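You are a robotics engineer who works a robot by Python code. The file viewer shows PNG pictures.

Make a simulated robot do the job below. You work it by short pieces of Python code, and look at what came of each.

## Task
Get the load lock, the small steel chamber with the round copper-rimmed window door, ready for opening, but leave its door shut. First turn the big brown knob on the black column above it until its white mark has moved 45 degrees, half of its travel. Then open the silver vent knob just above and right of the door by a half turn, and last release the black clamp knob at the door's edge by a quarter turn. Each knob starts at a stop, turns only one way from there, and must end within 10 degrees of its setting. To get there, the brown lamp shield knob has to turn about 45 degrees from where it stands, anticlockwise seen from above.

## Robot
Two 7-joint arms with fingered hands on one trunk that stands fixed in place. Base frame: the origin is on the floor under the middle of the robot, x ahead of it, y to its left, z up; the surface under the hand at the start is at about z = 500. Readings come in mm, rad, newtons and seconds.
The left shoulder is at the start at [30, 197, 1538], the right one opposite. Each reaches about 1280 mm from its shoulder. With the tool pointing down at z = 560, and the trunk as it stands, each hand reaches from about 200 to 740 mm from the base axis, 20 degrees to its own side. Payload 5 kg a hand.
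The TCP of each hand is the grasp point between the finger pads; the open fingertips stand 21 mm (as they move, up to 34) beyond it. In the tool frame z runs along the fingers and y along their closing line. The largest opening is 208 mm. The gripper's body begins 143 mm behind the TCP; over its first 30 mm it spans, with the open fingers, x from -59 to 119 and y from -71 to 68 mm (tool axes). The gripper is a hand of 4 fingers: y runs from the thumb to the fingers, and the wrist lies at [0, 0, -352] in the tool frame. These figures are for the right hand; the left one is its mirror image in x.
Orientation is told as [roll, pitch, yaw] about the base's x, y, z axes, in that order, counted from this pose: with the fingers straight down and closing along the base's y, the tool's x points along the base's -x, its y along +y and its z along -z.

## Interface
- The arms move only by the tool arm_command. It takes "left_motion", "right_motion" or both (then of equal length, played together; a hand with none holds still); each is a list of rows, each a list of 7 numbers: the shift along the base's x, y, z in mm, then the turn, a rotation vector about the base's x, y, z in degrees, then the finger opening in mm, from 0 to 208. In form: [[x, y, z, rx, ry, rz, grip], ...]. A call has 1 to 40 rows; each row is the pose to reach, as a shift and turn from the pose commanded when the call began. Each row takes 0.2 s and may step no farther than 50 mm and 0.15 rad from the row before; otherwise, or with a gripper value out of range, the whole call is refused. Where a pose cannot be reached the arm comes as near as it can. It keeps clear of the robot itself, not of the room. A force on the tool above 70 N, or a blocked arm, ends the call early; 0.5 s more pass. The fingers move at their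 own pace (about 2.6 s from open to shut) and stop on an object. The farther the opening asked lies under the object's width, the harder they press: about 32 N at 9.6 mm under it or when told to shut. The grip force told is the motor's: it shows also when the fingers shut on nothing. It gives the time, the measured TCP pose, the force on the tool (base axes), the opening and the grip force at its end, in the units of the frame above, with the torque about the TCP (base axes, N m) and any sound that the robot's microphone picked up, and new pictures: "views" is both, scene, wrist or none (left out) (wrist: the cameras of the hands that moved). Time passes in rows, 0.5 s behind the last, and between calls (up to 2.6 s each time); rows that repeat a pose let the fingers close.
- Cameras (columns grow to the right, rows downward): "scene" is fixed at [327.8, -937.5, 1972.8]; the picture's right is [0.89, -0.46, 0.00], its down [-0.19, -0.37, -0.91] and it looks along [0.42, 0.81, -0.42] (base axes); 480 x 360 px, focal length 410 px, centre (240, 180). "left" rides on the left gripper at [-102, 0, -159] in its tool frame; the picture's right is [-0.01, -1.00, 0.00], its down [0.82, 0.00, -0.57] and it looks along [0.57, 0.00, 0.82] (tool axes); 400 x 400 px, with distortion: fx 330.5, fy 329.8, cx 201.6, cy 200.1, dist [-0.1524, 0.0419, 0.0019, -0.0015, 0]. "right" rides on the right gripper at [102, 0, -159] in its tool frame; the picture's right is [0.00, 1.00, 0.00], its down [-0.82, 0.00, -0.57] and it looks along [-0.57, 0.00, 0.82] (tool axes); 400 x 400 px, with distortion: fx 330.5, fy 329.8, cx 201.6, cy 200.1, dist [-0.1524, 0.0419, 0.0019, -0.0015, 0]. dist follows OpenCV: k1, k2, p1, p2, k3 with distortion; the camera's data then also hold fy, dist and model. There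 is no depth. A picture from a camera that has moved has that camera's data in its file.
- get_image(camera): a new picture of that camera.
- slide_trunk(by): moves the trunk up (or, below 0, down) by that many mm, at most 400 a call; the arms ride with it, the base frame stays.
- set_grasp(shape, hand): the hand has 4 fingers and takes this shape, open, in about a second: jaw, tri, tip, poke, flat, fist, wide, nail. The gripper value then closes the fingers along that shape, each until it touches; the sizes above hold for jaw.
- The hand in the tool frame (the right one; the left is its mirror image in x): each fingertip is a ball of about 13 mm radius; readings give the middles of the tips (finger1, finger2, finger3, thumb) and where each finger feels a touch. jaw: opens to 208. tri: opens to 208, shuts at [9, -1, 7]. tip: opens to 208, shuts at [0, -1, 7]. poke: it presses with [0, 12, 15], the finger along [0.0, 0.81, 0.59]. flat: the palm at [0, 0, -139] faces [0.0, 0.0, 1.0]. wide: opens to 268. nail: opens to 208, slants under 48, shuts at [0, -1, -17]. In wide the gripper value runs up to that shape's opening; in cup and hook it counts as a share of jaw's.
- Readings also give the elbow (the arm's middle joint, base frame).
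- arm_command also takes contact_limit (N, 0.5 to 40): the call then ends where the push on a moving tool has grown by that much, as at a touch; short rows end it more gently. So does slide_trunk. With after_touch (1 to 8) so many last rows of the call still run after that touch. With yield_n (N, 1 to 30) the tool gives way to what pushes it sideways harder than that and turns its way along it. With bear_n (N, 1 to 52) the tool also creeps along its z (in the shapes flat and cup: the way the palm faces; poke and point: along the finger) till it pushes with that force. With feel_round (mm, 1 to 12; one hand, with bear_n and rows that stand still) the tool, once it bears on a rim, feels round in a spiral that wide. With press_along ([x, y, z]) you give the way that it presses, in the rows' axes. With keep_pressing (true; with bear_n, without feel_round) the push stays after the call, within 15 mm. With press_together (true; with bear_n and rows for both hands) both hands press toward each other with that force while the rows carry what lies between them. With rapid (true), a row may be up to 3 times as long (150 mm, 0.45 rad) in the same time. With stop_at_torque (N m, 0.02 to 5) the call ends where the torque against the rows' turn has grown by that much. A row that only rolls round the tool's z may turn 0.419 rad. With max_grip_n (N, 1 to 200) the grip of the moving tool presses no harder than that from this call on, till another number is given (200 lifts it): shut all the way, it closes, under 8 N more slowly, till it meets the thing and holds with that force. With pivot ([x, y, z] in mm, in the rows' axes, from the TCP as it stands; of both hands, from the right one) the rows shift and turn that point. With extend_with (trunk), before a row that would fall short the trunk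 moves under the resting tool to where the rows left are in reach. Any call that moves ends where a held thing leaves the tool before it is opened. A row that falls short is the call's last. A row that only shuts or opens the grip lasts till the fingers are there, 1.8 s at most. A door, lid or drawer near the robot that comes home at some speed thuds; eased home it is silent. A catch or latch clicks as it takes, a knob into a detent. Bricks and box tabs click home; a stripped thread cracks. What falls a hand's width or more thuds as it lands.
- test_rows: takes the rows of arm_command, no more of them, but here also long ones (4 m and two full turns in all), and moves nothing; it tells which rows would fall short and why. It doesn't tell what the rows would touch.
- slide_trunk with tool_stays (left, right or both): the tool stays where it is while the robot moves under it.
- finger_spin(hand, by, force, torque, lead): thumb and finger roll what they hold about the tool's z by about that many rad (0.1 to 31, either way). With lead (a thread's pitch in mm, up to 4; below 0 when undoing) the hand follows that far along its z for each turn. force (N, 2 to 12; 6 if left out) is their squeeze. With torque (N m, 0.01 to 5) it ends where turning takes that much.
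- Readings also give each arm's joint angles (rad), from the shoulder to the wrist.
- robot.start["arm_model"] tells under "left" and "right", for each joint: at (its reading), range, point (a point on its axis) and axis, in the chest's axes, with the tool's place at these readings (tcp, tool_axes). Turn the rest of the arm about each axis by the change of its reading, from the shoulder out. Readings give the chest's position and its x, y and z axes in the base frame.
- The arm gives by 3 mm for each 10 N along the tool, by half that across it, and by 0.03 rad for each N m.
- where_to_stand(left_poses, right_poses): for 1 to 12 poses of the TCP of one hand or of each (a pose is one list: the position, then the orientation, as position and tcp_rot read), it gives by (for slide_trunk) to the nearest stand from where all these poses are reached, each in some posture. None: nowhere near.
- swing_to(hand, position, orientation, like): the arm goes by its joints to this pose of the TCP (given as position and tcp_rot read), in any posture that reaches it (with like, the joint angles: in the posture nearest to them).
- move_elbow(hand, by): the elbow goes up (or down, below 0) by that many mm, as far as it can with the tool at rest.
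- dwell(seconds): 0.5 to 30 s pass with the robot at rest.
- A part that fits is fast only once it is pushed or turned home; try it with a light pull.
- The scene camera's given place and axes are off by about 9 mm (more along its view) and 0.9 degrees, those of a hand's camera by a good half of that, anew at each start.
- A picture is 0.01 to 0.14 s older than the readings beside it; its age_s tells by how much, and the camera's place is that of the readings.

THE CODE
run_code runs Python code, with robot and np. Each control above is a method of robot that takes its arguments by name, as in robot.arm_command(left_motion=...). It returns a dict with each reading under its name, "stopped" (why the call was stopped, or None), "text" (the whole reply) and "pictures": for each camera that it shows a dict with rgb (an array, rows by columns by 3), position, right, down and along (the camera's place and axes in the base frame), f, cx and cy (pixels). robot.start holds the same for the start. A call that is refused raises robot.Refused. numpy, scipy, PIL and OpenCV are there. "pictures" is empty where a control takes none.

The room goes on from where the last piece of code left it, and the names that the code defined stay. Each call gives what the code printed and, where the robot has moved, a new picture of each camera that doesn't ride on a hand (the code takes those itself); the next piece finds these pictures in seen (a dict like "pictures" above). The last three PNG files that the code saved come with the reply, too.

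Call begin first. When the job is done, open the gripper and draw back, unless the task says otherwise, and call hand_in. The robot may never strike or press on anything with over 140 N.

Request:
begin()

```text
The code runs in /workdir/runs/start0.
t: 0.0
left_position: [535.2, 136.4, 1765.6]
left_tcp_rot: [-0.001, 0.002, -0.001]
left_contact_force: [-0.1, -0.8, -0.1]
left_moment: [-0.04, 0.0, -0.01]
left_gripper_width: 207.8
left_grasp_force: 0.1
left_shape: jaw
left_fingertips: [[-37.2, 117.0, 8.1], [-0.2, 116.9, 8.0], [37.4, 117.5, 7.8], [0.8, -119.4, 6.2]]
left_joint angles: [-0.457, 0.169, 0.021, 1.356, -0.319, 1.77, 2.009]
left_elbow: [140.3, 303.2, 1990.1]
right_position: [480.3, -275.9, 1855.3]
right_tcp_rot: [0.001, 0.001, 0.0]
right_contact_force: [0.6, -0.8, 0.2]
right_moment: [-0.02, -0.02, 0.01]
right_gripper_width: 207.7
right_grasp_force: 0.1
right_shape: jaw
right_fingertips: [[37.2, 116.1, 8.5], [-0.6, 116.3, 9.7], [-36.5, 115.9, 8.5], [-0.1, -118.1, 5.9]]
right_joint angles: [-0.073, 0.051, 0.288, 1.196, -0.377, 1.997, -1.349]
right_elbow: [96.2, -345.6, 1991.8]
trunk travel left (down, up): [-390.0, 100.0]
chest position: [3.9, 0.7, 1535.6]
chest axes: [[1.0, 0.0002, -0.0027], [-0.0002, 1.0, 0.0003], [0.0027, -0.0003, 1.0]]
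at 0 s; pictures: scene
```

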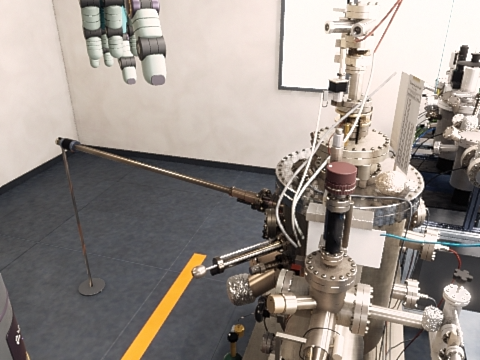

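```python
import numpy as np, json
from PIL import Image
print(robot.start.keys())
for k,v in robot.start.items():
    if k not in('pictures','text'): print(k, v)
def save(p,name,scale=2):
    im=Image.fromarray(np.asarray(p['rgb']).astype('uint8'))
    im=im.resize((int(im.width*scale),int(im.height*scale)),Image.LANCZOS); im.save(name)
for c in ['scene','left','right']:
    r=robot.get_image(camera=c)
    p=r['pictures'][c]
    print(c,{k:v for k,v in p.items() if k!='rgb'})
    save(p,c+'.png',3 if c=='scene' else 2)
```

```text
dict_keys(['stopped', 'text', 't', 'left_position', 'left_tcp_rot', 'left_contact_force', 'left_moment', 'left_gripper_width', 'left_grasp_force', 'left_shape', 'left_fingertips', 'left_joint angles', 'left_elbow', 'right_position', 'right_tcp_rot', 'right_contact_force', 'right_moment', 'right_gripper_width', 'right_grasp_force', 'right_shape', 'right_fingertips', 'right_joint angles', 'right_elbow', 'trunk travel left (down, up)', 'chest position', 'chest axes', 'pictures', 'arm_model'])
stopped None
t 0.0
left_position [535.2, 136.4, 1765.6]
left_tcp_rot [-0.001, 0.002, -0.001]
left_contact_force [-0.1, -0.8, -0.1]
left_moment [-0.04, 0.0, -0.01]
left_gripper_width 207.8
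left_grasp_force 0.1
left_shape jaw
left_fingertips [[-37.2, 117.0, 8.1], [-0.2, 116.9, 8.0], [37.4, 117.5, 7.8], [0.8, -119.4, 6.2]]
left_joint angles [-0.457, 0.169, 0.021, 1.356, -0.319, 1.77, 2.009]
left_elbow [140.3, 303.2, 1990.1]
right_position [480.3, -275.9, 1855.3]
right_tcp_rot [0.001, 0.001, 0.0]
right_contact_force [0.6, -0.8, 0.2]
right_moment [-0.02, -0.02, 0.01]
right_gripper_width 207.7
right_grasp_force 0.1
right_shape jaw
right_fingertips [[37.2, 116.1, 8.5], [-0.6, 116.3, 9.7], [-36.5, 115.9, 8.5], [-0.1, -118.1, 5.9]]
right_joint angles [-0.073, 0.051, 0.288, 1.196, -0.377, 1.997, -1.349]
right_elbow [96.2, -345.6, 1991.8]
trunk travel left (down, up) [-390.0, 100.0]
chest position [3.9, 0.7, 1535.6]
chest axes [[1.0, 0.0002, -0.0027], [-0.0002, 1.0, 0.0003], [0.0027, -0.0003, 1.0]]
arm_model {'left': {'at': [-0.4571, 0.16947, 0.02007, 1.35682, -0.32027, 1.76959, 2.0087], 'range': [[-2.25147, 2.25147], [-1.46608, 2.05949], [-2.56563, 2.56563], [0.03491, 2.56563], [-2.86234, 2.86234], [-2.00713, 2.00713], [-3.00197, 3.00197]], 'point': [[26.4, 136.3, -165.5], [25.9, 197.4, 1.7], [47.3, 235.9, 138.3], [134.8, 304.9, 457.0], [258.4, 262.0, 525.6], [524.8, 137.2, 586.1], [525.1, 137.2, 516.1]], 'axis': [[-0.0025, 0.3432, 0.9393], [0.4422, 0.8428, -0.3068], [-0.1488, -0.2684, -0.9518], [0.4599, 0.8333, -0.3069], [-0.8871, 0.4154, -0.2015], [0.4238, 0.9058, 0.0015], [-0.0043, 0.0004, 1.0]], 'slides': [False, False, False, False, False, False, False], 'tcp': [526.3, 137.1, 233.9], 'tool_axes': [[-1.0, -0.0002, -0.0043], [-0.0002, 1.0, -0.0004], [0.0043, -0.0004, -1.0]]}, 'right': {'at': [-0.07348, 0.05114, 0.28798, 1.19503, -0.37629, 1.99683, -1.34914], 'range': [[-2.25147, 2.25147], [-1.46608, 2.05949], [-2.56563, 2.56563], [0.03491, 2.56563], [-2.86234, 2.86234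], [-2.00713, 2.00713], [-3.00197, 3.00197]], 'point': [[26.4, -135.4, -165.4], [25.9, -196.4, 1.9], [32.9, -245.0, 136.7], [89.4, -343.3, 454.7], [201.8, -334.1, 550.1], [468.1, -274.0, 675.3], [468.3, -274.0, 605.3]], 'axis': [[0.0025, 0.3426, -0.9395], [-0.0743, 0.9369, 0.3415], [0.0485, -0.3386, 0.9397], [-0.3541, 0.8739, 0.3332], [0.8866, 0.2002, 0.417], [-0.2199, 0.9755, -0.0009], [0.0042, 0.0, -1.0]], 'slides': [False, False, False, False, False, False, False], 'tcp': [469.5, -274.0, 323.2], 'tool_axes': [[-1.0, 0.0001, -0.0042], [0.0001, 1.0, 0.0], [0.0042, 0.0, -1.0]]}}
scene {'position': array([ 327.8, -937.5, 1972.8]), 'right': array([ 0.8884, -0.4591,  0.    ]), 'down': array([-0.1924, -0.3724, -0.9079]), 'along': array([ 0.4168,  0.8066, -0.4192]), 'f': 409.8, 'cx': 240.0, 'cy': 180.0, 'age_s': 0.038}
left {'position': array([ 635.8,  135.2, 1924.3]), 'right': array([ 5.1e-03, -1.0e+00,  5.0e-04]), 'down': array([-0.8197, -0.0038,  0.5727]), 'along': array([-0.5727, -0.0034, -0.8198]), 'f': 330.5, 'cx': 201.6, 'cy': 200.1, 'fy': 329.8, 'dist': array([-0.1524,  0.0419,  0.0019, -0.0015,  0.    ]), 'model': 'radial', 'age_s': 0.026}
right {'position': array([ 377.5, -274. , 2014.8]), 'right': array([5.2e-03, 1.0e+00, 3.0e-04]), 'down': array([ 0.8204, -0.0045,  0.5717]), 'along': array([ 0.5717, -0.0027, -0.8204]), 'f': 330.5, 'cx': 201.6, 'cy': 200.1, 'fy': 329.8, 'dist': array([-0.1524,  0.0419,  0.0019, -0.0015,  0.    ]), 'model': 'radial', 'age_s': 0.054}
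at 0 s; pictures: scene.png, left.png, right.png
```

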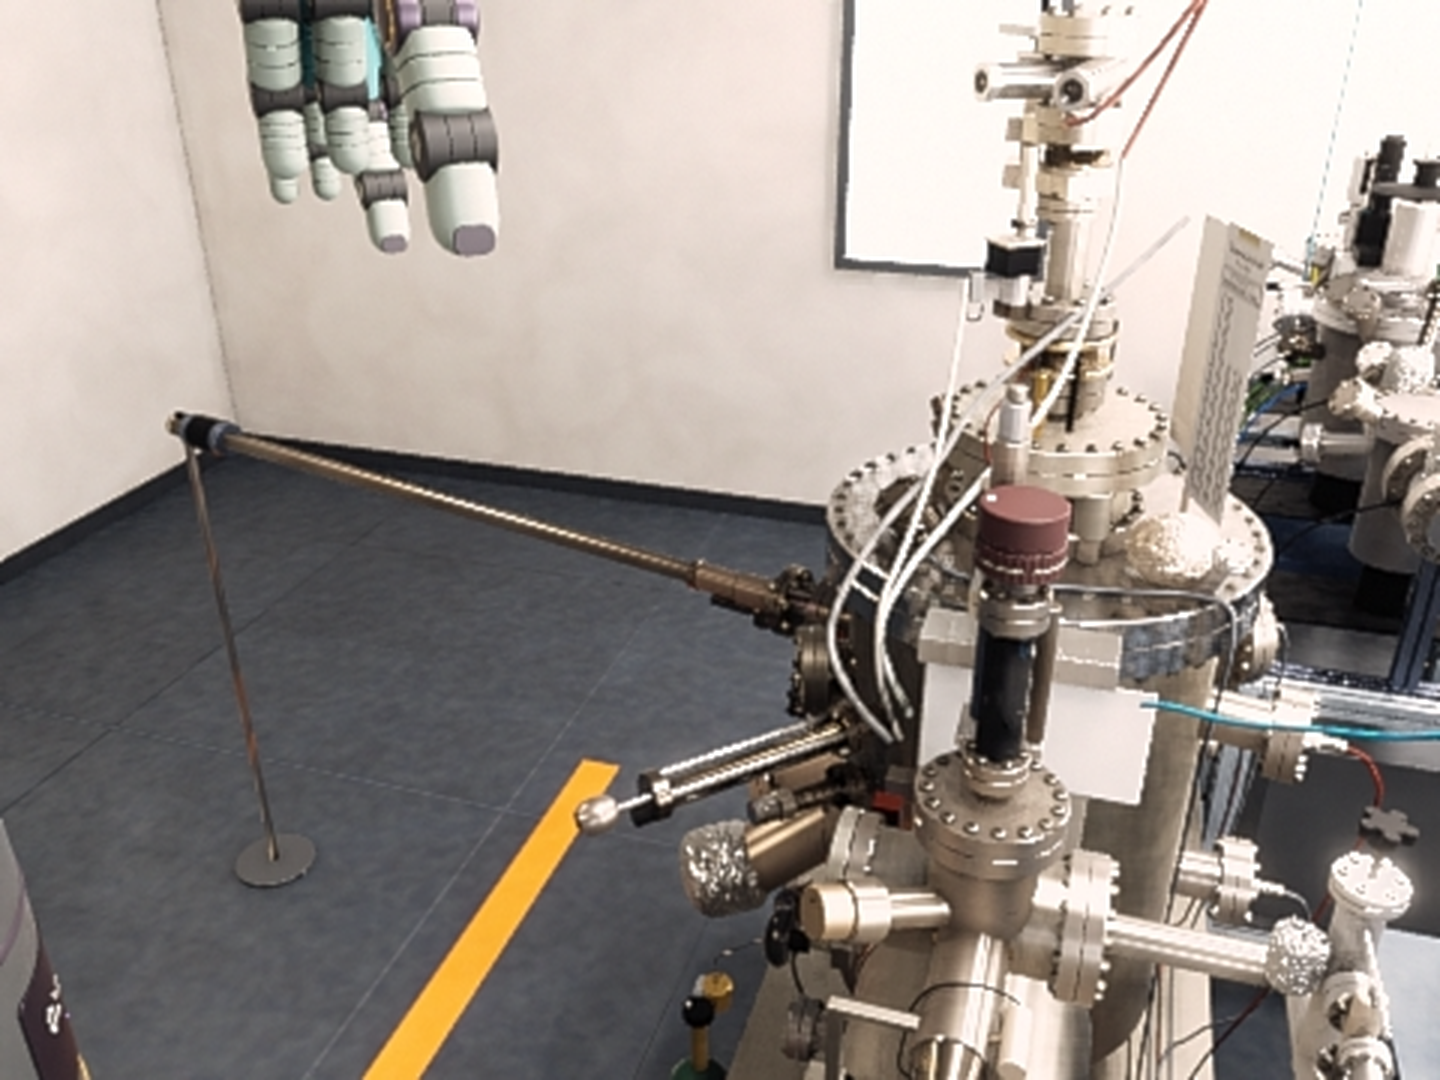

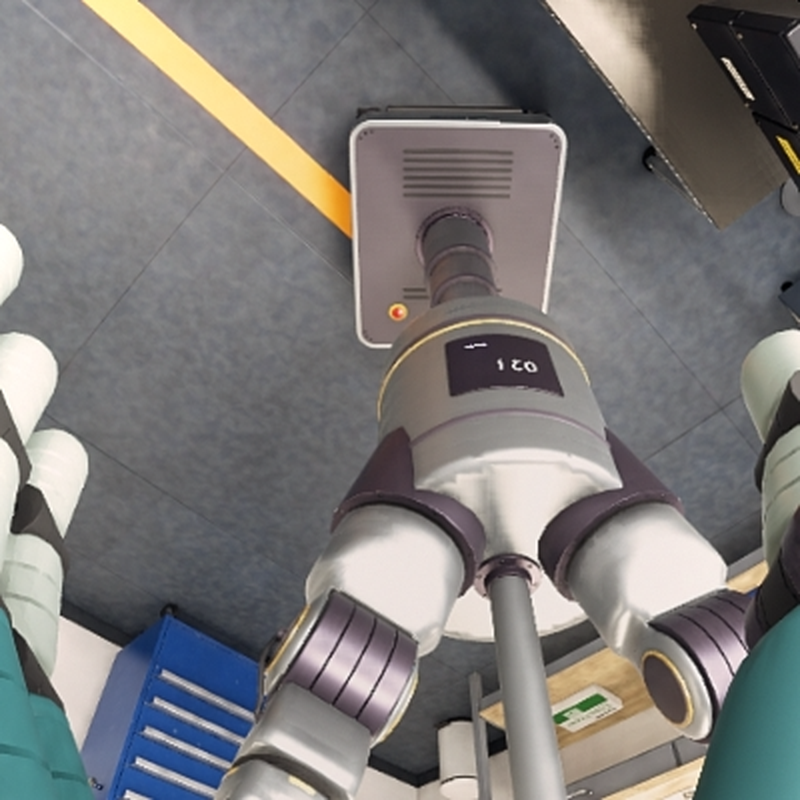

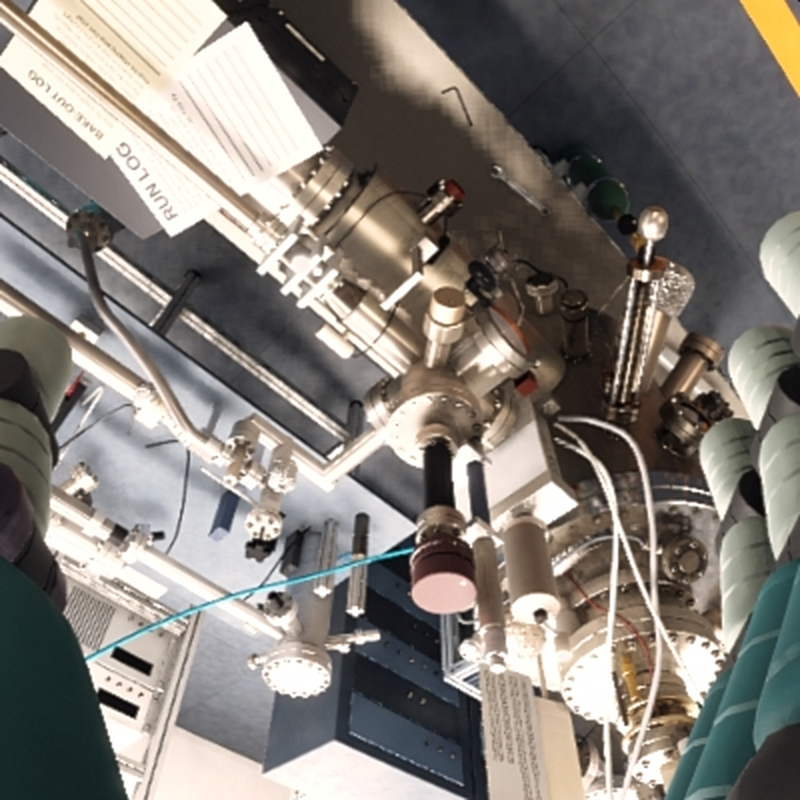

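```python
import cv2
from scipy.spatial.transform import Rotation as Rot
np.set_printoptions(precision=1,suppress=True)
def KD(p):
    K=np.array([[p['f'],0,p['cx']],[0,p.get('fy',p['f']),p['cy']],[0,0,1.]])
    return K,np.array(p.get('dist',np.zeros(5)),float)
def Rc(p): return np.array([p['right'],p['down'],p['along']],float)
def ray(p,u,v):
    K,D=KD(p)
    x=cv2.undistortPointsIter(np.array([[[u,v]]],float),K,D,None,None,(cv2.TERM_CRITERIA_COUNT|cv2.TERM_CRITERIA_EPS,50,1e-9))[0,0]
    d=Rc(p).T@np.array([x[0],x[1],1]); return np.array(p['position'],float),d/np.linalg.norm(d)
def proj(p,X):
    K,D=KD(p); X=np.atleast_2d(np.array(X,float))
    c=(X-p['position'])@Rc(p).T
    return cv2.projectPoints(c,np.zeros(3),np.zeros(3),K,D)[0][:,0]
def tri(obs):
    A=np.zeros((3,3));b=np.zeros(3);rs=[]
    for p,u,v in obs:
        o,d=ray(p,u,v);M=np.eye(3)-np.outer(d,d);A+=M;b+=M@o;rs.append((o,M))
    X=np.linalg.solve(A,b)
    return X,[round(float(np.linalg.norm(M@(X-o))),1) for o,M in rs]
def shot(c): return robot.get_image(camera=c)['pictures'][c]
def crop(p,name,box,scale=6,grid=0):
    from PIL import ImageDraw
    im=Image.fromarray(np.asarray(p['rgb']).astype('uint8')).crop(box)
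    im=im.resize((int(im.width*scale),int(im.height*scale)),Image.BICUBIC)
    if grid:
        d=ImageDraw.Draw(im)
        for x in range((box[0]//grid+1)*grid,box[2],grid):
            X=(x-box[0]+.5)*scale; d.line([(X,0),(X,12)],fill=(255,255,0)); d.text((X+2,12),str(x),fill=(0,255,0))
        for y in range((box[1]//grid+1)*grid,box[3],grid):
            Y=(y-box[1]+.5)*scale; d.line([(0,Y),(12,Y)],fill=(255,255,0)); d.text((14,Y-5),str(y),fill=(0,255,0))
    im.save(name)
S0=shot('scene');R0=shot('right')
print('brown',tri([(S0,341.3,168),(R0,221,295)]))
print('vent',tri([(S0,271,303),(R0,224,149)]))
print('clamp',tri([(S0,260,310),(R0,240,138)]))
print('wobble end',tri([(S0,199,271),(R0,326,110)]))
crop(S0,'a.png',(220,140,400,360),5,20)
crop(R0,'b.png',(160,100,320,320),5,20)
```

```text
brown (array([ 953.5, -237.6, 1571.2]), [16.5, 16.5])
vent (array([ 781.6, -216.9, 1214.3]), [11.8, 11.8])
clamp (array([ 777.1, -167.8, 1152.5]), [12.0, 12.0])
wobble end (array([ 685.9,   62.9, 1163.8]), [12.5, 12.5])
at 0 s; pictures: a.png, b.png
```

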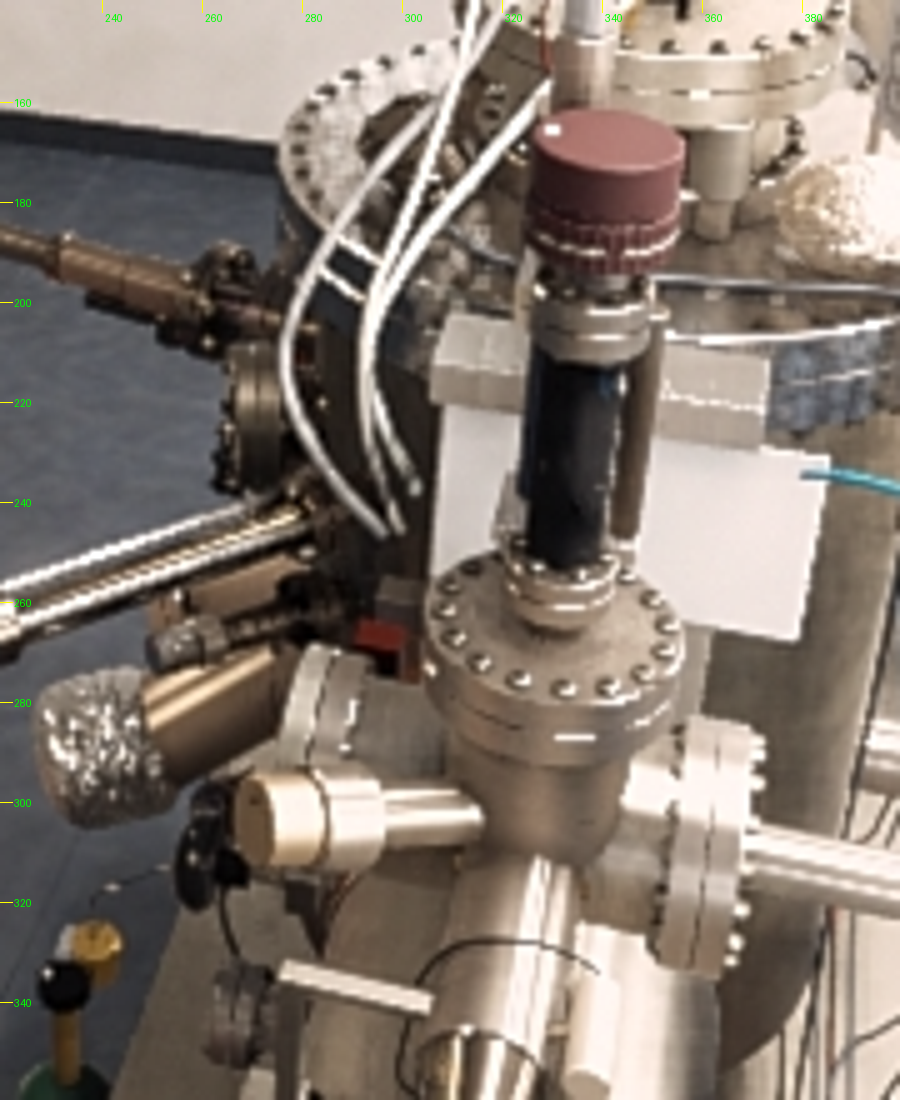

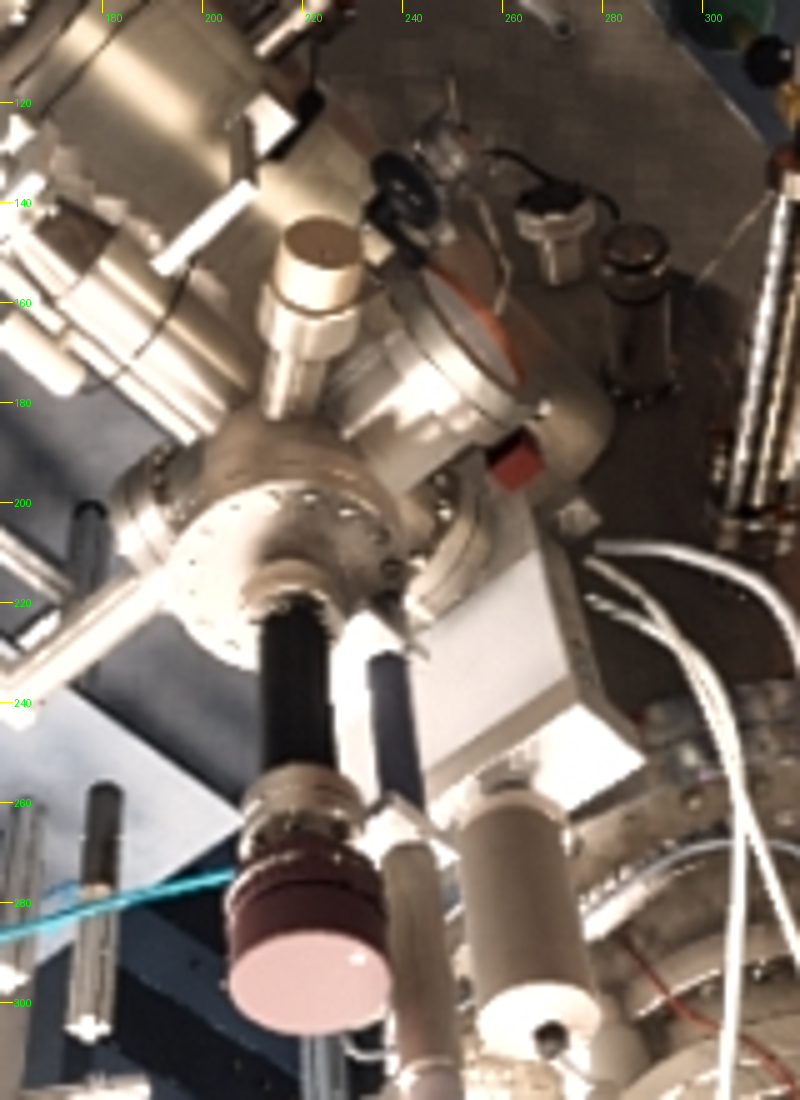

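```python
R00=np.diag([-1.,1,-1])
last=dict(robot.start)
def Rof(rpy): return Rot.from_euler('xyz',rpy).as_matrix()@R00
def rpyof(R): return Rot.from_matrix(R@R00).as_euler('xyz')
def pose(h,r=None):
    r=r or last
    return np.array(r[h+'_position'],float),Rof(r[h+'_tcp_rot'])
def upd(r):
    global last
    for k,v in r.items():
        if k!='pictures': last[k]=v
    return r
def rep(h,r=None):
    r=r or last
    P,R=pose(h,r)
    print(h,'t',r.get('t'),'stop',r.get('stopped'),'P',P,'z',np.round(R[:,2],3).tolist(),'y',np.round(R[:,1],3).tolist(),'F',r[h+'_contact_force'],'M',r[h+'_moment'],'w',r[h+'_gripper_width'],'gf',r[h+'_grasp_force'],'q',r[h+'_joint angles'],'elbow',r[h+'_elbow'])
def frame(z,y):
    z=np.array(z,float);z/=np.linalg.norm(z);y=np.array(y,float);y-=z*(y@z);y/=np.linalg.norm(y)
    return np.column_stack([np.cross(y,z),y,z])
def rows_to(h,P,R,grip,step=35,astep=6.5,n=None):
    P0,Rn=pose(h)
    d=np.array(P,float)-P0; rv=Rot.from_matrix(R@Rn.T).as_rotvec(degrees=True)
    n=n or int(max(1,np.ceil(np.linalg.norm(d)/step),np.ceil(np.linalg.norm(rv)/astep)))
    return [[*(d*(i+1)/n),*(rv*(i+1)/n),grip] for i in range(n)]
def go(h,P,R,grip,step=35,astep=6.5,**kw):
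    rows=[[float(x) for x in r] for r in rows_to(h,P,R,grip,step,astep)]
    r=upd(robot.arm_command(**{h+'_motion':rows},**kw)); rep(h); return r
def test(h,P,R,grip=100):
    rows=[[float(x) for x in r] for r in rows_to(h,P,R,grip)]
    r=robot.test_rows(**{h+'_motion':rows}); print(r['text']); return r
AM=robot.start['arm_model']
def fk(h,q,chest=None):
    m=AM[h]; R=np.eye(3); t=np.zeros(3); pts=[]
    for i in range(7):
        p=np.array(m['point'][i]);a=np.array(m['axis'][i]);a=a/np.linalg.norm(a)
        pts.append(R@p+t)
        Ri=Rot.from_rotvec(a*(q[i]-m['at'][i])).as_matrix()
        t=R@(p-Ri@p)+t; R=R@Ri
    C=np.array(last['chest axes']).T; c=np.array(chest if chest is not None else last['chest position'])
    tcp=R@np.array(m['tcp'])+t
    return C@tcp+c, C@R@np.array(m['tool_axes']).T, np.array([C@p+c for p in pts])
print(fk('right',last['right_joint angles']))
print(fk('left',last['left_joint angles']))
P,R=pose('right')
test('right',P+[200,0,-30],R)
test('right',P+[100,150,-100],R)
test('right',P+[100,-200,-100],R)
print(robot.where_to_stand(right_poses=[[953,-238,1550,0,0,0]])['text'])
```

```text
(array([ 474.2, -273.7, 1857.1]), array([[-1.,  0.,  0.],
       [ 0.,  1., -0.],
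       [-0., -0., -1.]]), array([[  29.9, -134.6, 1370.1],
       [  29.8, -195.7, 1537.4],
       [  37.2, -244.3, 1672.1],
       [  94.5, -342.8, 1990. ],
       [ 207.3, -333.5, 2084.9],
       [ 474. , -273.4, 2209.2],
       [ 474. , -273.5, 2139.2]]))
(array([ 530.5,  137.3, 1768.8]), array([[-1., -0.,  0.],
       [-0.,  1., -0.],
       [-0., -0., -1.]]), array([[  29.8,  137.1, 1370.1],
       [  29.8,  198.1, 1537.3],
       [  51.5,  236.6, 1673.8],
       [ 139.7,  305.6, 1992.4],
       [ 263.4,  262.7, 2060.8],
       [ 529.8,  137.9, 2121. ],
       [ 530. ,  137.8, 2051. ]]))
right hand would fall short: row 6 (row 6: joint 6 at its end (1 is at the shoulder); short by 30.0 mm and 0.0 rad; the last pose is in reach with the trunk moved by 100.0 mm; with extend_with the robot looks for a place from which the rows are in reach)
right fingertips at the last pose, as now bent (base frame): [[641.0, -159.0, 1817.0], [678.0, -159.0, 1817.0], [715.0, -159.0, 1817.0], [678.0, -394.0, 1820.0]]
every row is in reach
right fingertips at the last pose, as now bent (base frame): [[541.0, -9.0, 1747.0], [578.0, -9.0, 1747.0], [615.0, -9.0, 1747.0], [578.0, -244.0, 1750.0]]
every row is in reach
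right fingertips at the last pose, as now bent (base frame): [[541.0, -359.0, 1747.0], [578.0, -359.0, 1747.0], [615.0, -359.0, 1747.0], [578.0, -594.0, 1750.0]]
by: None
at 0 s; pictures: scene
```

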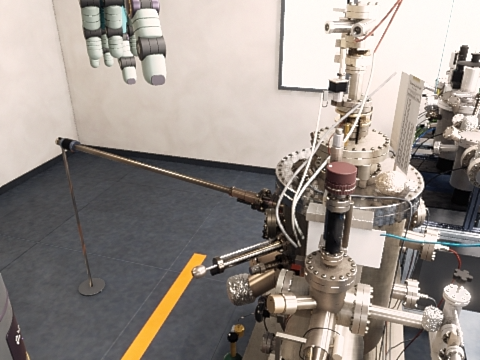

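```python
V={'R0':R0}
d2r=np.pi/180
go('right',[700,-260,1780],Rof([0,-8*d2r,0]),208); V['R1']=shot('right')
go('right',[660,-430,1700],Rof([0,-10*d2r,25*d2r]),208); V['R2']=shot('right')
def saveR(p,name,scale=2.5):
    Image.fromarray(np.asarray(p['rgb']).astype('uint8')).resize((int(400*scale),)*2,Image.BICUBIC).save(name)
saveR(V['R1'],'a.png');saveR(V['R2'],'b.png')
```

```text
right t 2.6 stop None P [ 698.2 -258.3 1781.6] z [0.138, -0.0, -0.99] y [0.001, 1.0, 0.0] F [-0.1, -0.3, 0.7] M [0.02, 0.05, -0.03] w 207.7 gf 0.1 q [-0.079, 0.374, 0.264, 0.956, -0.482, 1.77, -1.382] elbow [243.4, -317.7, 1953.0]
right t 4.2 stop None P [ 657.5 -433.8 1698.2] z [0.159, 0.081, -0.984] y [-0.426, 0.905, 0.006] F [-1.1, -1.1, -0.3] M [0.07, -0.04, -0.01] w 207.7 gf 0.1 q [0.298, 0.211, 0.229, 1.21, -0.3, 1.536, -2.136] elbow [166.4, -385.8, 1957.1]
at 4 s; pictures: scene, a.png, b.png
```

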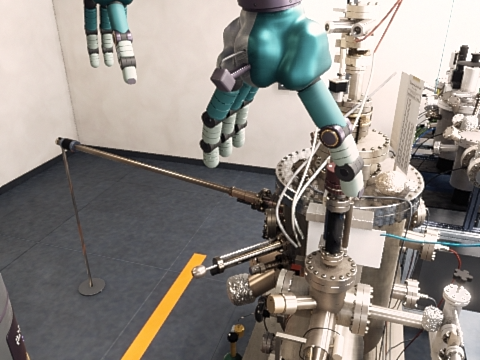

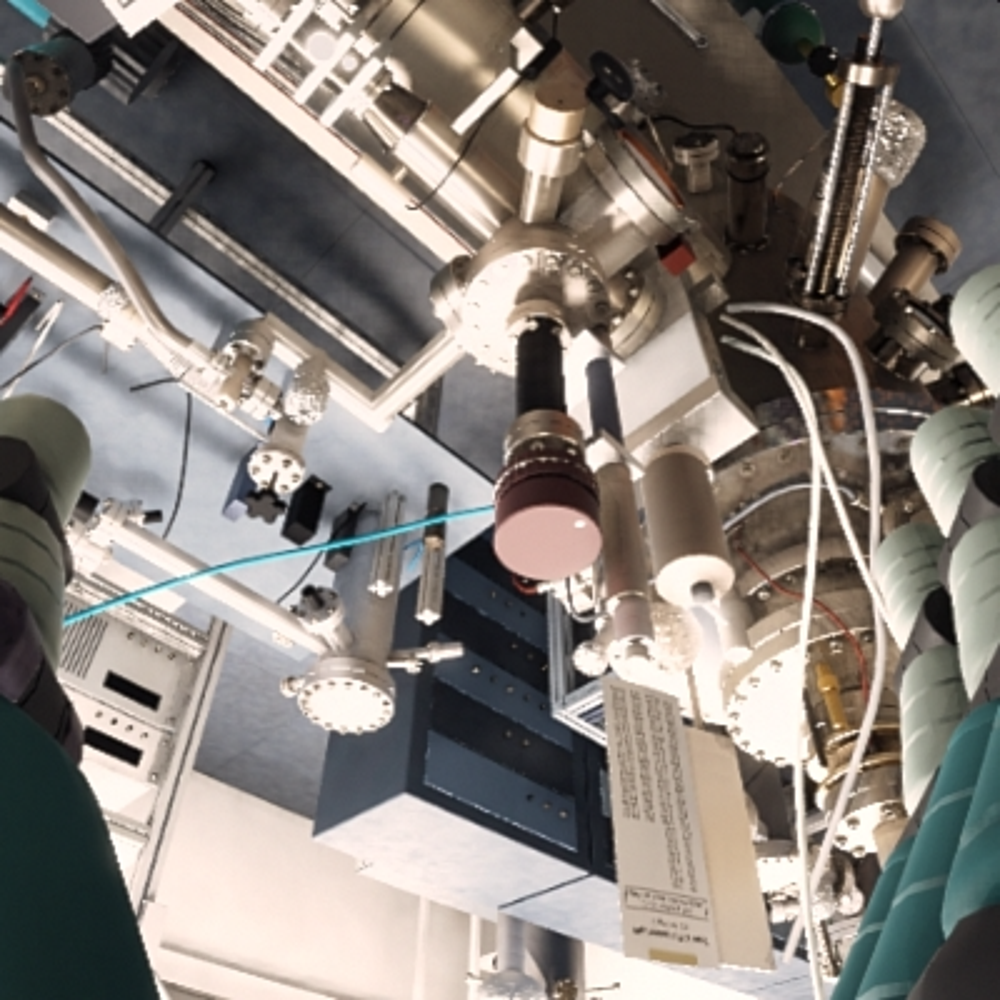

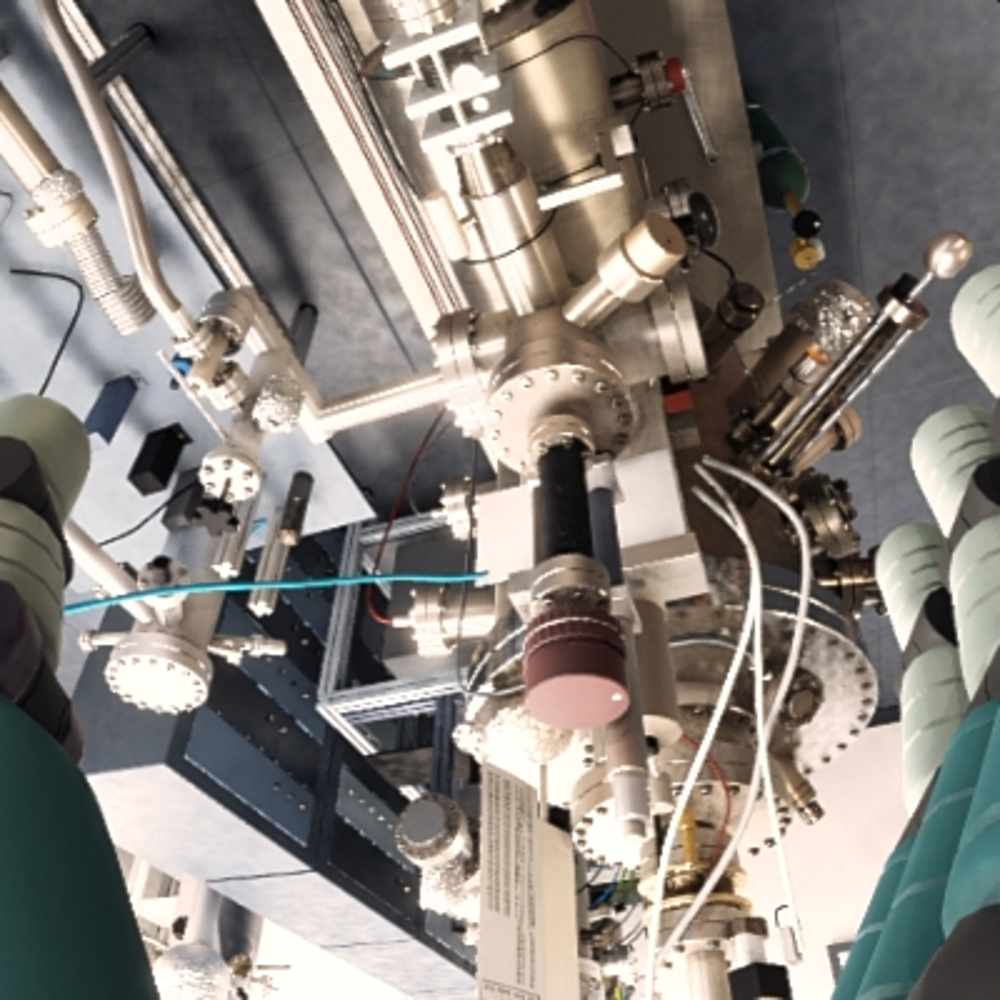

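```python
RL=frame([1,-1,0],[1,1,0])
test('left',[560,80,1450],RL,208)
print(robot.where_to_stand(left_poses=[[560,80,1450,*rpyof(RL)]])['text'])
print('mark',tri([(R0,231,291),(V['R1'],580/2.5-.5,523/2.5-.5),(V['R2'],617/2.5-.5,697/2.5-.5)]))
print('top',tri([(R0,221.3,295.7),(V['R1'],548/2.5-.5,541/2.5-.5),(V['R2'],577/2.5-.5,701/2.5-.5)]))
print('rodtop',tri([(V['R1'],632/2.5-.5,660/2.5-.5),(V['R2'],632/2.5-.5,825/2.5-.5)]))
print('wob',tri([(R0,326,110),(V['R2'],948/2.5-.5,254/2.5-.5)]))
print('vent',tri([(R0,224,148),(V['R1'],561/2.5-.5,98/2.5-.5),(V['R2'],665/2.5-.5,236/2.5-.5)]))
```

```text
left hand would fall short: row 11, 12, 13, 14, 15, 16 (row 11: joint 4 at its end (1 is at the shoulder); short by 11.0 mm and 0.052 rad; the last pose is in reach with the trunk moved by 100.0 mm; with extend_with the robot looks for a place from which the rows are in reach)
left fingertips at the last pose, as now bent (base frame): [[646.0, 161.0, 1488.0], [646.0, 161.0, 1451.0], [646.0, 161.0, 1414.0], [476.0, -5.0, 1451.0]]
solution.py:74: UserWarning: Gimbal lock detected. Setting third angle to zero since it is not possible to uniquely determine all angles.
by: 100.0
mark (array([ 952.3, -210.9, 1539.5]), [1.3, 2.5, 1.3])
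top (array([ 971.7, -231.3, 1536.8]), [1.5, 2.6, 1.3])
rodtop (array([1005.4, -176.4, 1606.8]), [1.6, 1.6])
wob (array([ 697.6,   90.2, 1097.5]), [1.7, 1.7])
vent (array([ 791. , -209.7, 1161.6]), [2.3, 3.2, 1.6])
at 4 s; pictures: scene
```

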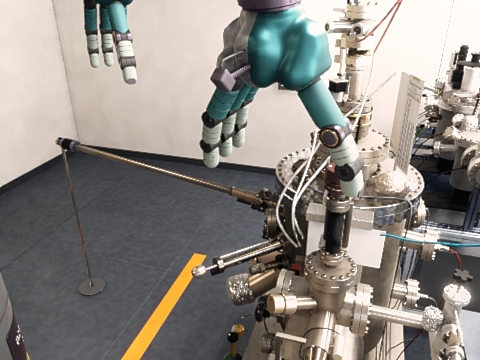

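```python
import warnings; warnings.filterwarnings('ignore')
from scipy.optimize import least_squares
def ik(h,P,R,q0,chest=None,w=1.0,margin=0.05):
    rg=np.array(AM[h]['range']); lo=rg[:,0]+margin; hi=rg[:,1]-margin
    q0=np.clip(np.array(q0,float),lo+1e-3,hi-1e-3)
    def f(q):
        p,r,_=fk(h,q,chest)
        return np.r_[p-P,300*Rot.from_matrix(r@R.T).as_rotvec(),w*(q-q0)]
    s=least_squares(f,q0,bounds=(lo,hi),max_nfev=60)
    e=f(s.x)
    return s.x,np.linalg.norm(e[:3]),np.linalg.norm(e[3:6])/300
def azel(az,el): 
    a,e=az*d2r,el*d2r; return np.array([np.cos(a)*np.cos(e),np.sin(a)*np.cos(e),np.sin(e)])
def RZ(a): return Rot.from_euler('z',a,degrees=True).as_matrix()
def fr(az,el,roll=0):
    # roll 0: tool y horizontal to the left of the approach direction
    R=frame(azel(az,el),azel(az+90,0))
    return R@RZ(roll)
K1=np.array([972,-231,1517.])
qr=last['right_joint angles']
for el in (0,-20,-35,-50,-65):
  for roll in (0,180):
    q=np.array(qr); 
    if roll: q[6]+=np.pi
    for az in (15,37,60):
        q,e,ea=ik('right',K1,fr(az,el,roll),q)
        print(el,roll,az,np.round(q,2).tolist(),round(e,1),round(ea,3),fk('right',q)[2][3])
```

```text
0 0 15 [0.69, 0.75, 0.65, 1.88, -0.53, -0.74, -2.0] 0.0 0.0 [ 317.9 -502.7 1773.3]
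0 0 37 [0.62, 0.76, 0.41, 1.6, -1.45, -0.78, -1.1] 0.0 0.0 [ 330.2 -492.4 1770.9]
0 0 60 [0.49, 0.95, 0.19, 1.07, -1.93, -1.23, -0.54] 0.0 0.0 [ 398.9 -460.4 1700.4]
0 180 15 [0.69, 0.75, 0.65, 1.88, -0.53, -0.74, 1.14] 0.0 0.0 [ 317.8 -502.7 1773.4]
0 180 37 [0.62, 0.76, 0.41, 1.6, -1.45, -0.78, 2.04] 0.0 0.0 [ 330.2 -492.4 1770.9]
0 180 60 [0.49, 0.95, 0.19, 1.07, -1.93, -1.23, 2.6] 0.0 0.0 [ 398.9 -460.4 1700.4]
-20 0 15 [0.47, 0.55, 0.47, 1.8, -0.27, -0.28, -1.98] 0.0 0.0 [ 290.  -437.4 1863.1]
-20 0 37 [0.27, 0.59, 0.01, 1.54, -1.76, -0.64, -0.56] 0.1 0.0 [ 323.5 -403.1 1857.9]
-20 0 60 [0.28, 0.84, -0.09, 1.02, -2.09, -1.19, -0.3] 0.0 0.0 [ 398.6 -402.5 1768.8]
-20 180 15 [0.47, 0.55, 0.47, 1.8, -0.27, -0.28, 1.16] 0.0 0.0 [ 290.  -437.4 1863.1]
-20 180 37 [0.23, 0.6, -0.05, 1.54, -1.73, -0.67, 2.58] 0.0 0.0 [ 326.3 -393.6 1861.3]
-20 180 60 [0.26, 0.84, -0.15, 1.02, -2.05, -1.21, 2.83] 0.0 0.0 [ 401.1 -395.6 1770.6]
-35 0 15 [0.17, 0.5, 0.16, 1.63, -0.17, 0.11, -1.92] 0.0 0.0 [ 293.5 -373.3 1898.8]
-35 0 37 [0.6, 0.67, 0.68, 1.39, -0.02, 0.5, -2.53] 0.0 0.0 [ 313.3 -472.2 1812.7]
-35 0 60 [0.56, 0.92, 0.76, 0.91, -0.03, 1.07, -2.85] 0.0 0.0 [ 384.4 -465.6 1722.4]
-35 180 15 [0.17, 0.5, 0.16, 1.63, -0.17, 0.11, 1.22] 0.0 0.0 [ 293.5 -373.3 1898.8]
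-35 180 37 [0.6, 0.67, 0.68, 1.39, -0.02, 0.5, 0.61] 0.0 0.0 [ 313.3 -472.1 1812.7]
-35 180 60 [0.56, 0.92, 0.76, 0.91, -0.03, 1.07, 0.29] 0.0 0.0 [ 384.4 -465.6 1722.4]
-50 0 15 [0.09, 0.57, 0.14, 1.36, -0.35, 0.56, -1.72] 0.0 0.0 [ 324.9 -348.6 1885.4]
-50 0 37 [0.33, 0.68, 0.43, 1.15, -0.19, 0.81, -2.29] 0.0 0.0 [ 351.2 -404.2 1829.5]
-50 0 60 [0.33, 0.92, 0.55, 0.69, -0.15, 1.27, -2.71] 0.0 0.0 [ 418.7 -393.3 1742.4]
-50 180 15 [0.09, 0.57, 0.14, 1.36, -0.35, 0.56, 1.43] 0.0 0.0 [ 324.9 -348.6 1885.4]
-50 180 37 [0.33, 0.68, 0.43, 1.15, -0.19, 0.81, 0.86] 0.0 0.0 [ 351.2 -404.2 1829.5]
-50 180 60 [0.33, 0.92, 0.55, 0.69, -0.15, 1.27, 0.43] 0.0 0.0 [ 418.7 -393.3 1742.4]
-65 0 15 [0.03, 0.75, 0.16, 0.97, -0.4, 1.05, -1.71] 0.0 0.0 [ 386.8 -313.1 1837.9]
-65 0 37 [0.13, 0.84, 0.3, 0.78, -0.33, 1.21, -2.18] 0.0 0.0 [ 411.5 -333.7 1796.3]
-65 0 60 [0.1, 1.12, 0.52, 0.19, -0.45, 1.63, -2.66] 3.1 0.012 [ 477.5 -282.5 1691.6]
-65 180 15 [0.03, 0.75, 0.16, 0.97, -0.4, 1.05, 1.43] 0.0 0.0 [ 386.8 -313.1 1837.9]
-65 180 37 [0.13, 0.84, 0.3, 0.78, -0.33, 1.21, 0.96] 0.0 0.0 [ 411.5 -333.7 1796.3]
-65 180 60 [0.09, 1.11, 0.34, 0.19, -0.28, 1.62, 0.47] 3.1 0.012 [ 477.5 -282.4 1691.5]
at 4 s; pictures: none, as the robot has not moved
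```

```python
go('right',[750,-340,1650],fr(25,-50,0),208); V['R3']=shot('right')
go('right',[740,-340,1660],fr(20,-45,60),208); V['R4']=shot('right')
go('right',[740,-340,1650],fr(15,-30,120),208); V['R5']=shot('right')
saveR(V['R3'],'a.png',2);saveR(V['R4'],'b.png',2);saveR(V['R5'],'c.png',2)
```

```text
right t 6.4 stop None P [ 752.1 -336.1 1650.9] z [0.582, 0.265, -0.769] y [-0.417, 0.909, -0.002] F [-0.8, -1.0, 0.2] M [-0.03, 0.0, -0.05] w 207.7 gf 0.0 q [0.398, 0.068, 0.25, 1.672, 0.084, 0.785, -2.311] elbow [102.9, -377.4, 1975.9]
right t 8.9 stop None P [ 739.5 -340.3 1659.9] z [0.666, 0.24, -0.707] y [0.406, 0.678, 0.612] F [-0.3, -0.1, -0.7] M [-0.01, 0.03, 0.03] w 207.7 gf 0.0 q [0.38, -0.016, 0.201, 1.796, 0.176, 0.642, -1.286] elbow [66.0, -365.1, 1985.2]
right t 11.3 stop None P [ 740.5 -340.2 1650.4] z [0.837, 0.219, -0.502] y [0.547, -0.373, 0.749] F [-0.5, 0.3, 0.1] M [-0.05, -0.01, 0.04] w 207.7 gf 0.0 q [0.38, -0.091, 0.12, 2.056, 0.927, 0.326, -0.942] elbow [28.8, -357.1, 1991.8]
at 11 s; pictures: scene, a.png, b.png, c.png
```

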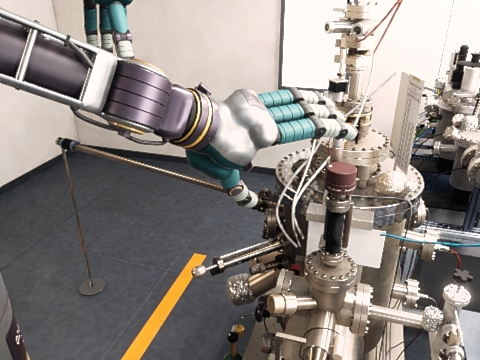

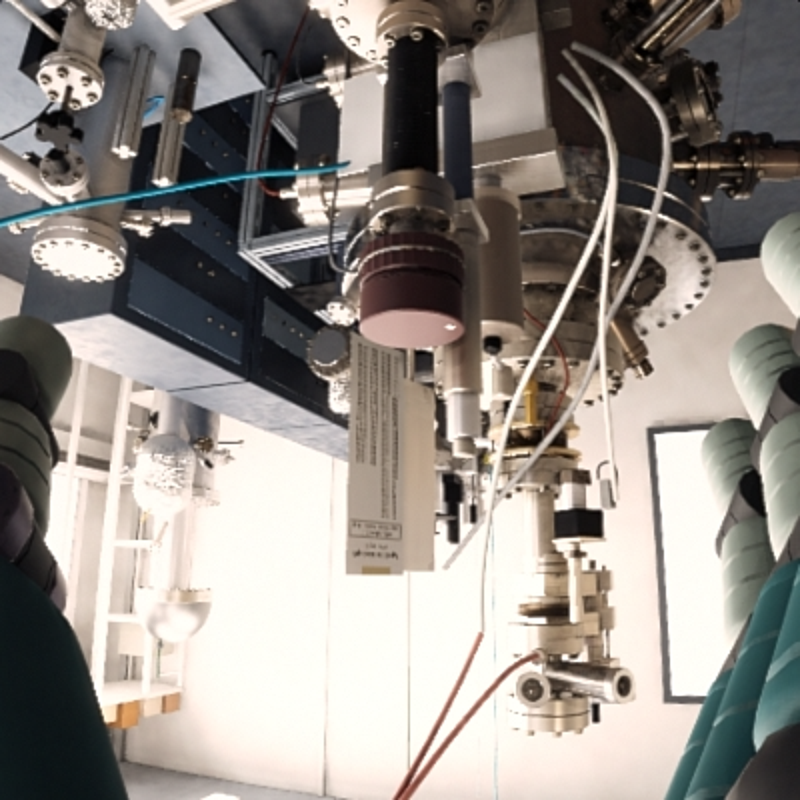

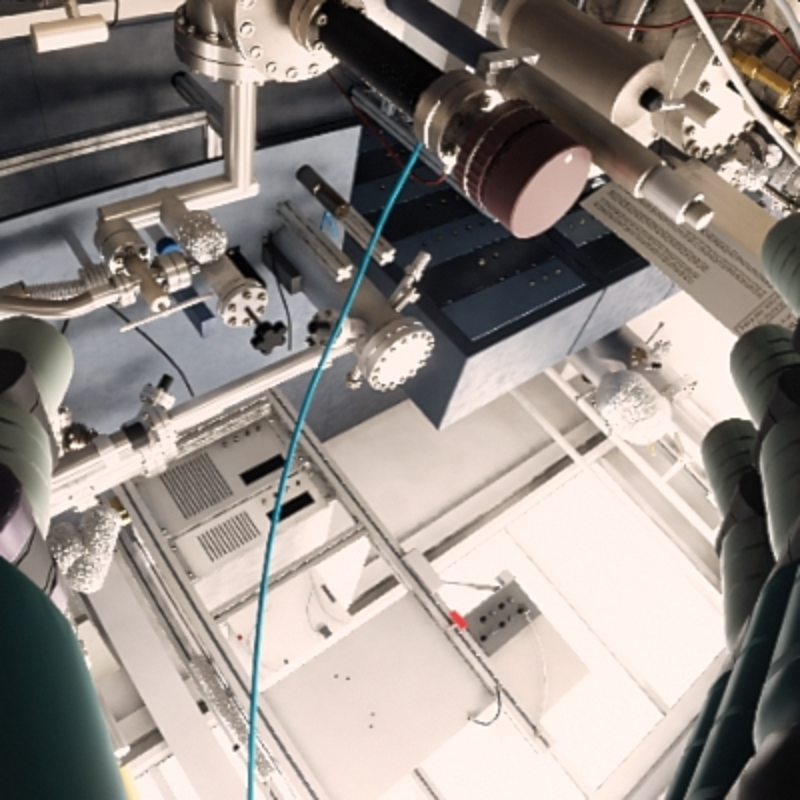

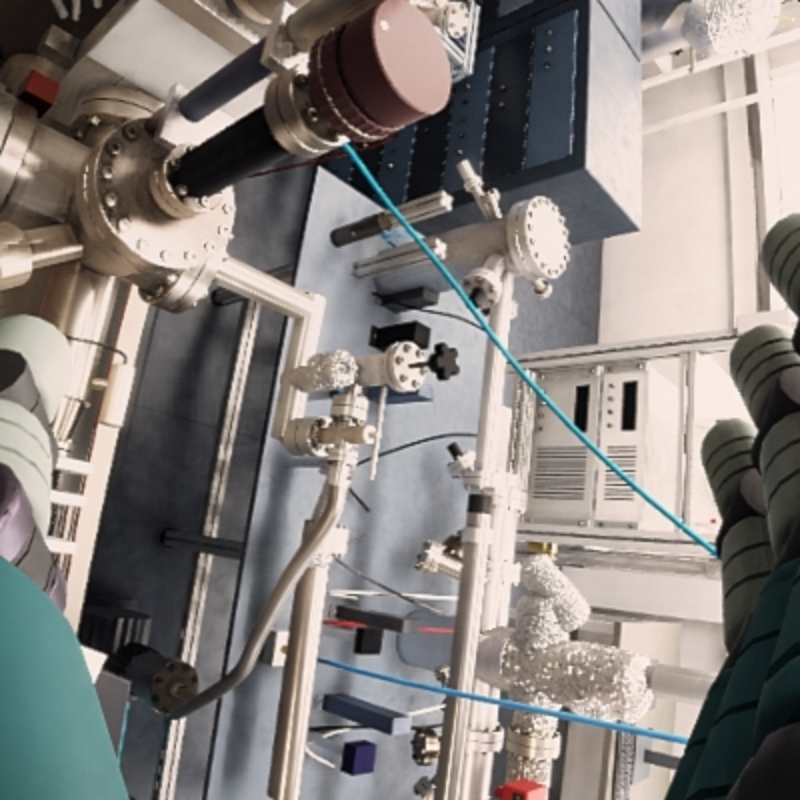

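```python
go('right',[780,-330,1620],fr(25,-15,180),208); V['R6']=shot('right')
go('right',[860,-400,1590],fr(55,-15,180),208); V['R7']=shot('right')
go('right',[800,-250,1560],fr(5,-10,180),208); V['R8']=shot('right')
saveR(V['R6'],'a.png',2);saveR(V['R7'],'b.png',2);saveR(V['R8'],'c.png',2)
```

```text
right t 13.8 stop None P [ 780.3 -330.5 1619.9] z [0.877, 0.41, -0.25] y [0.424, -0.905, 0.005] F [-0.7, 0.3, 0.7] M [-0.03, 0.01, -0.02] w 207.7 gf 0.1 q [0.44, 0.099, 0.009, 2.068, 1.674, 0.7, -0.827] elbow [113.8, -397.1, 1964.7]
right t 15.3 stop None P [ 861.1 -400.6 1587.3] z [0.54, 0.798, -0.267] y [0.827, -0.562, -0.006] F [1.4, 0.2, 0.1] M [0.03, -0.04, 0.11] w 207.7 gf 0.1 q [0.562, 0.607, -0.003, 1.199, 1.054, 1.344, -0.368] elbow [291.2, -477.2, 1828.8]
right t 19.3 stop None P [ 797.7 -248.3 1563.7] z [0.984, 0.063, -0.165] y [0.065, -0.998, 0.005] F [0.2, 0.7, 0.3] M [-0.01, 0.02, -0.08] w 207.7 gf 0.0 q [1.264, 1.068, 1.614, 2.361, 0.407, -1.012, -0.091] elbow [197.9, -639.2, 1622.5]
at 19 s; pictures: scene, a.png, b.png, c.png
```

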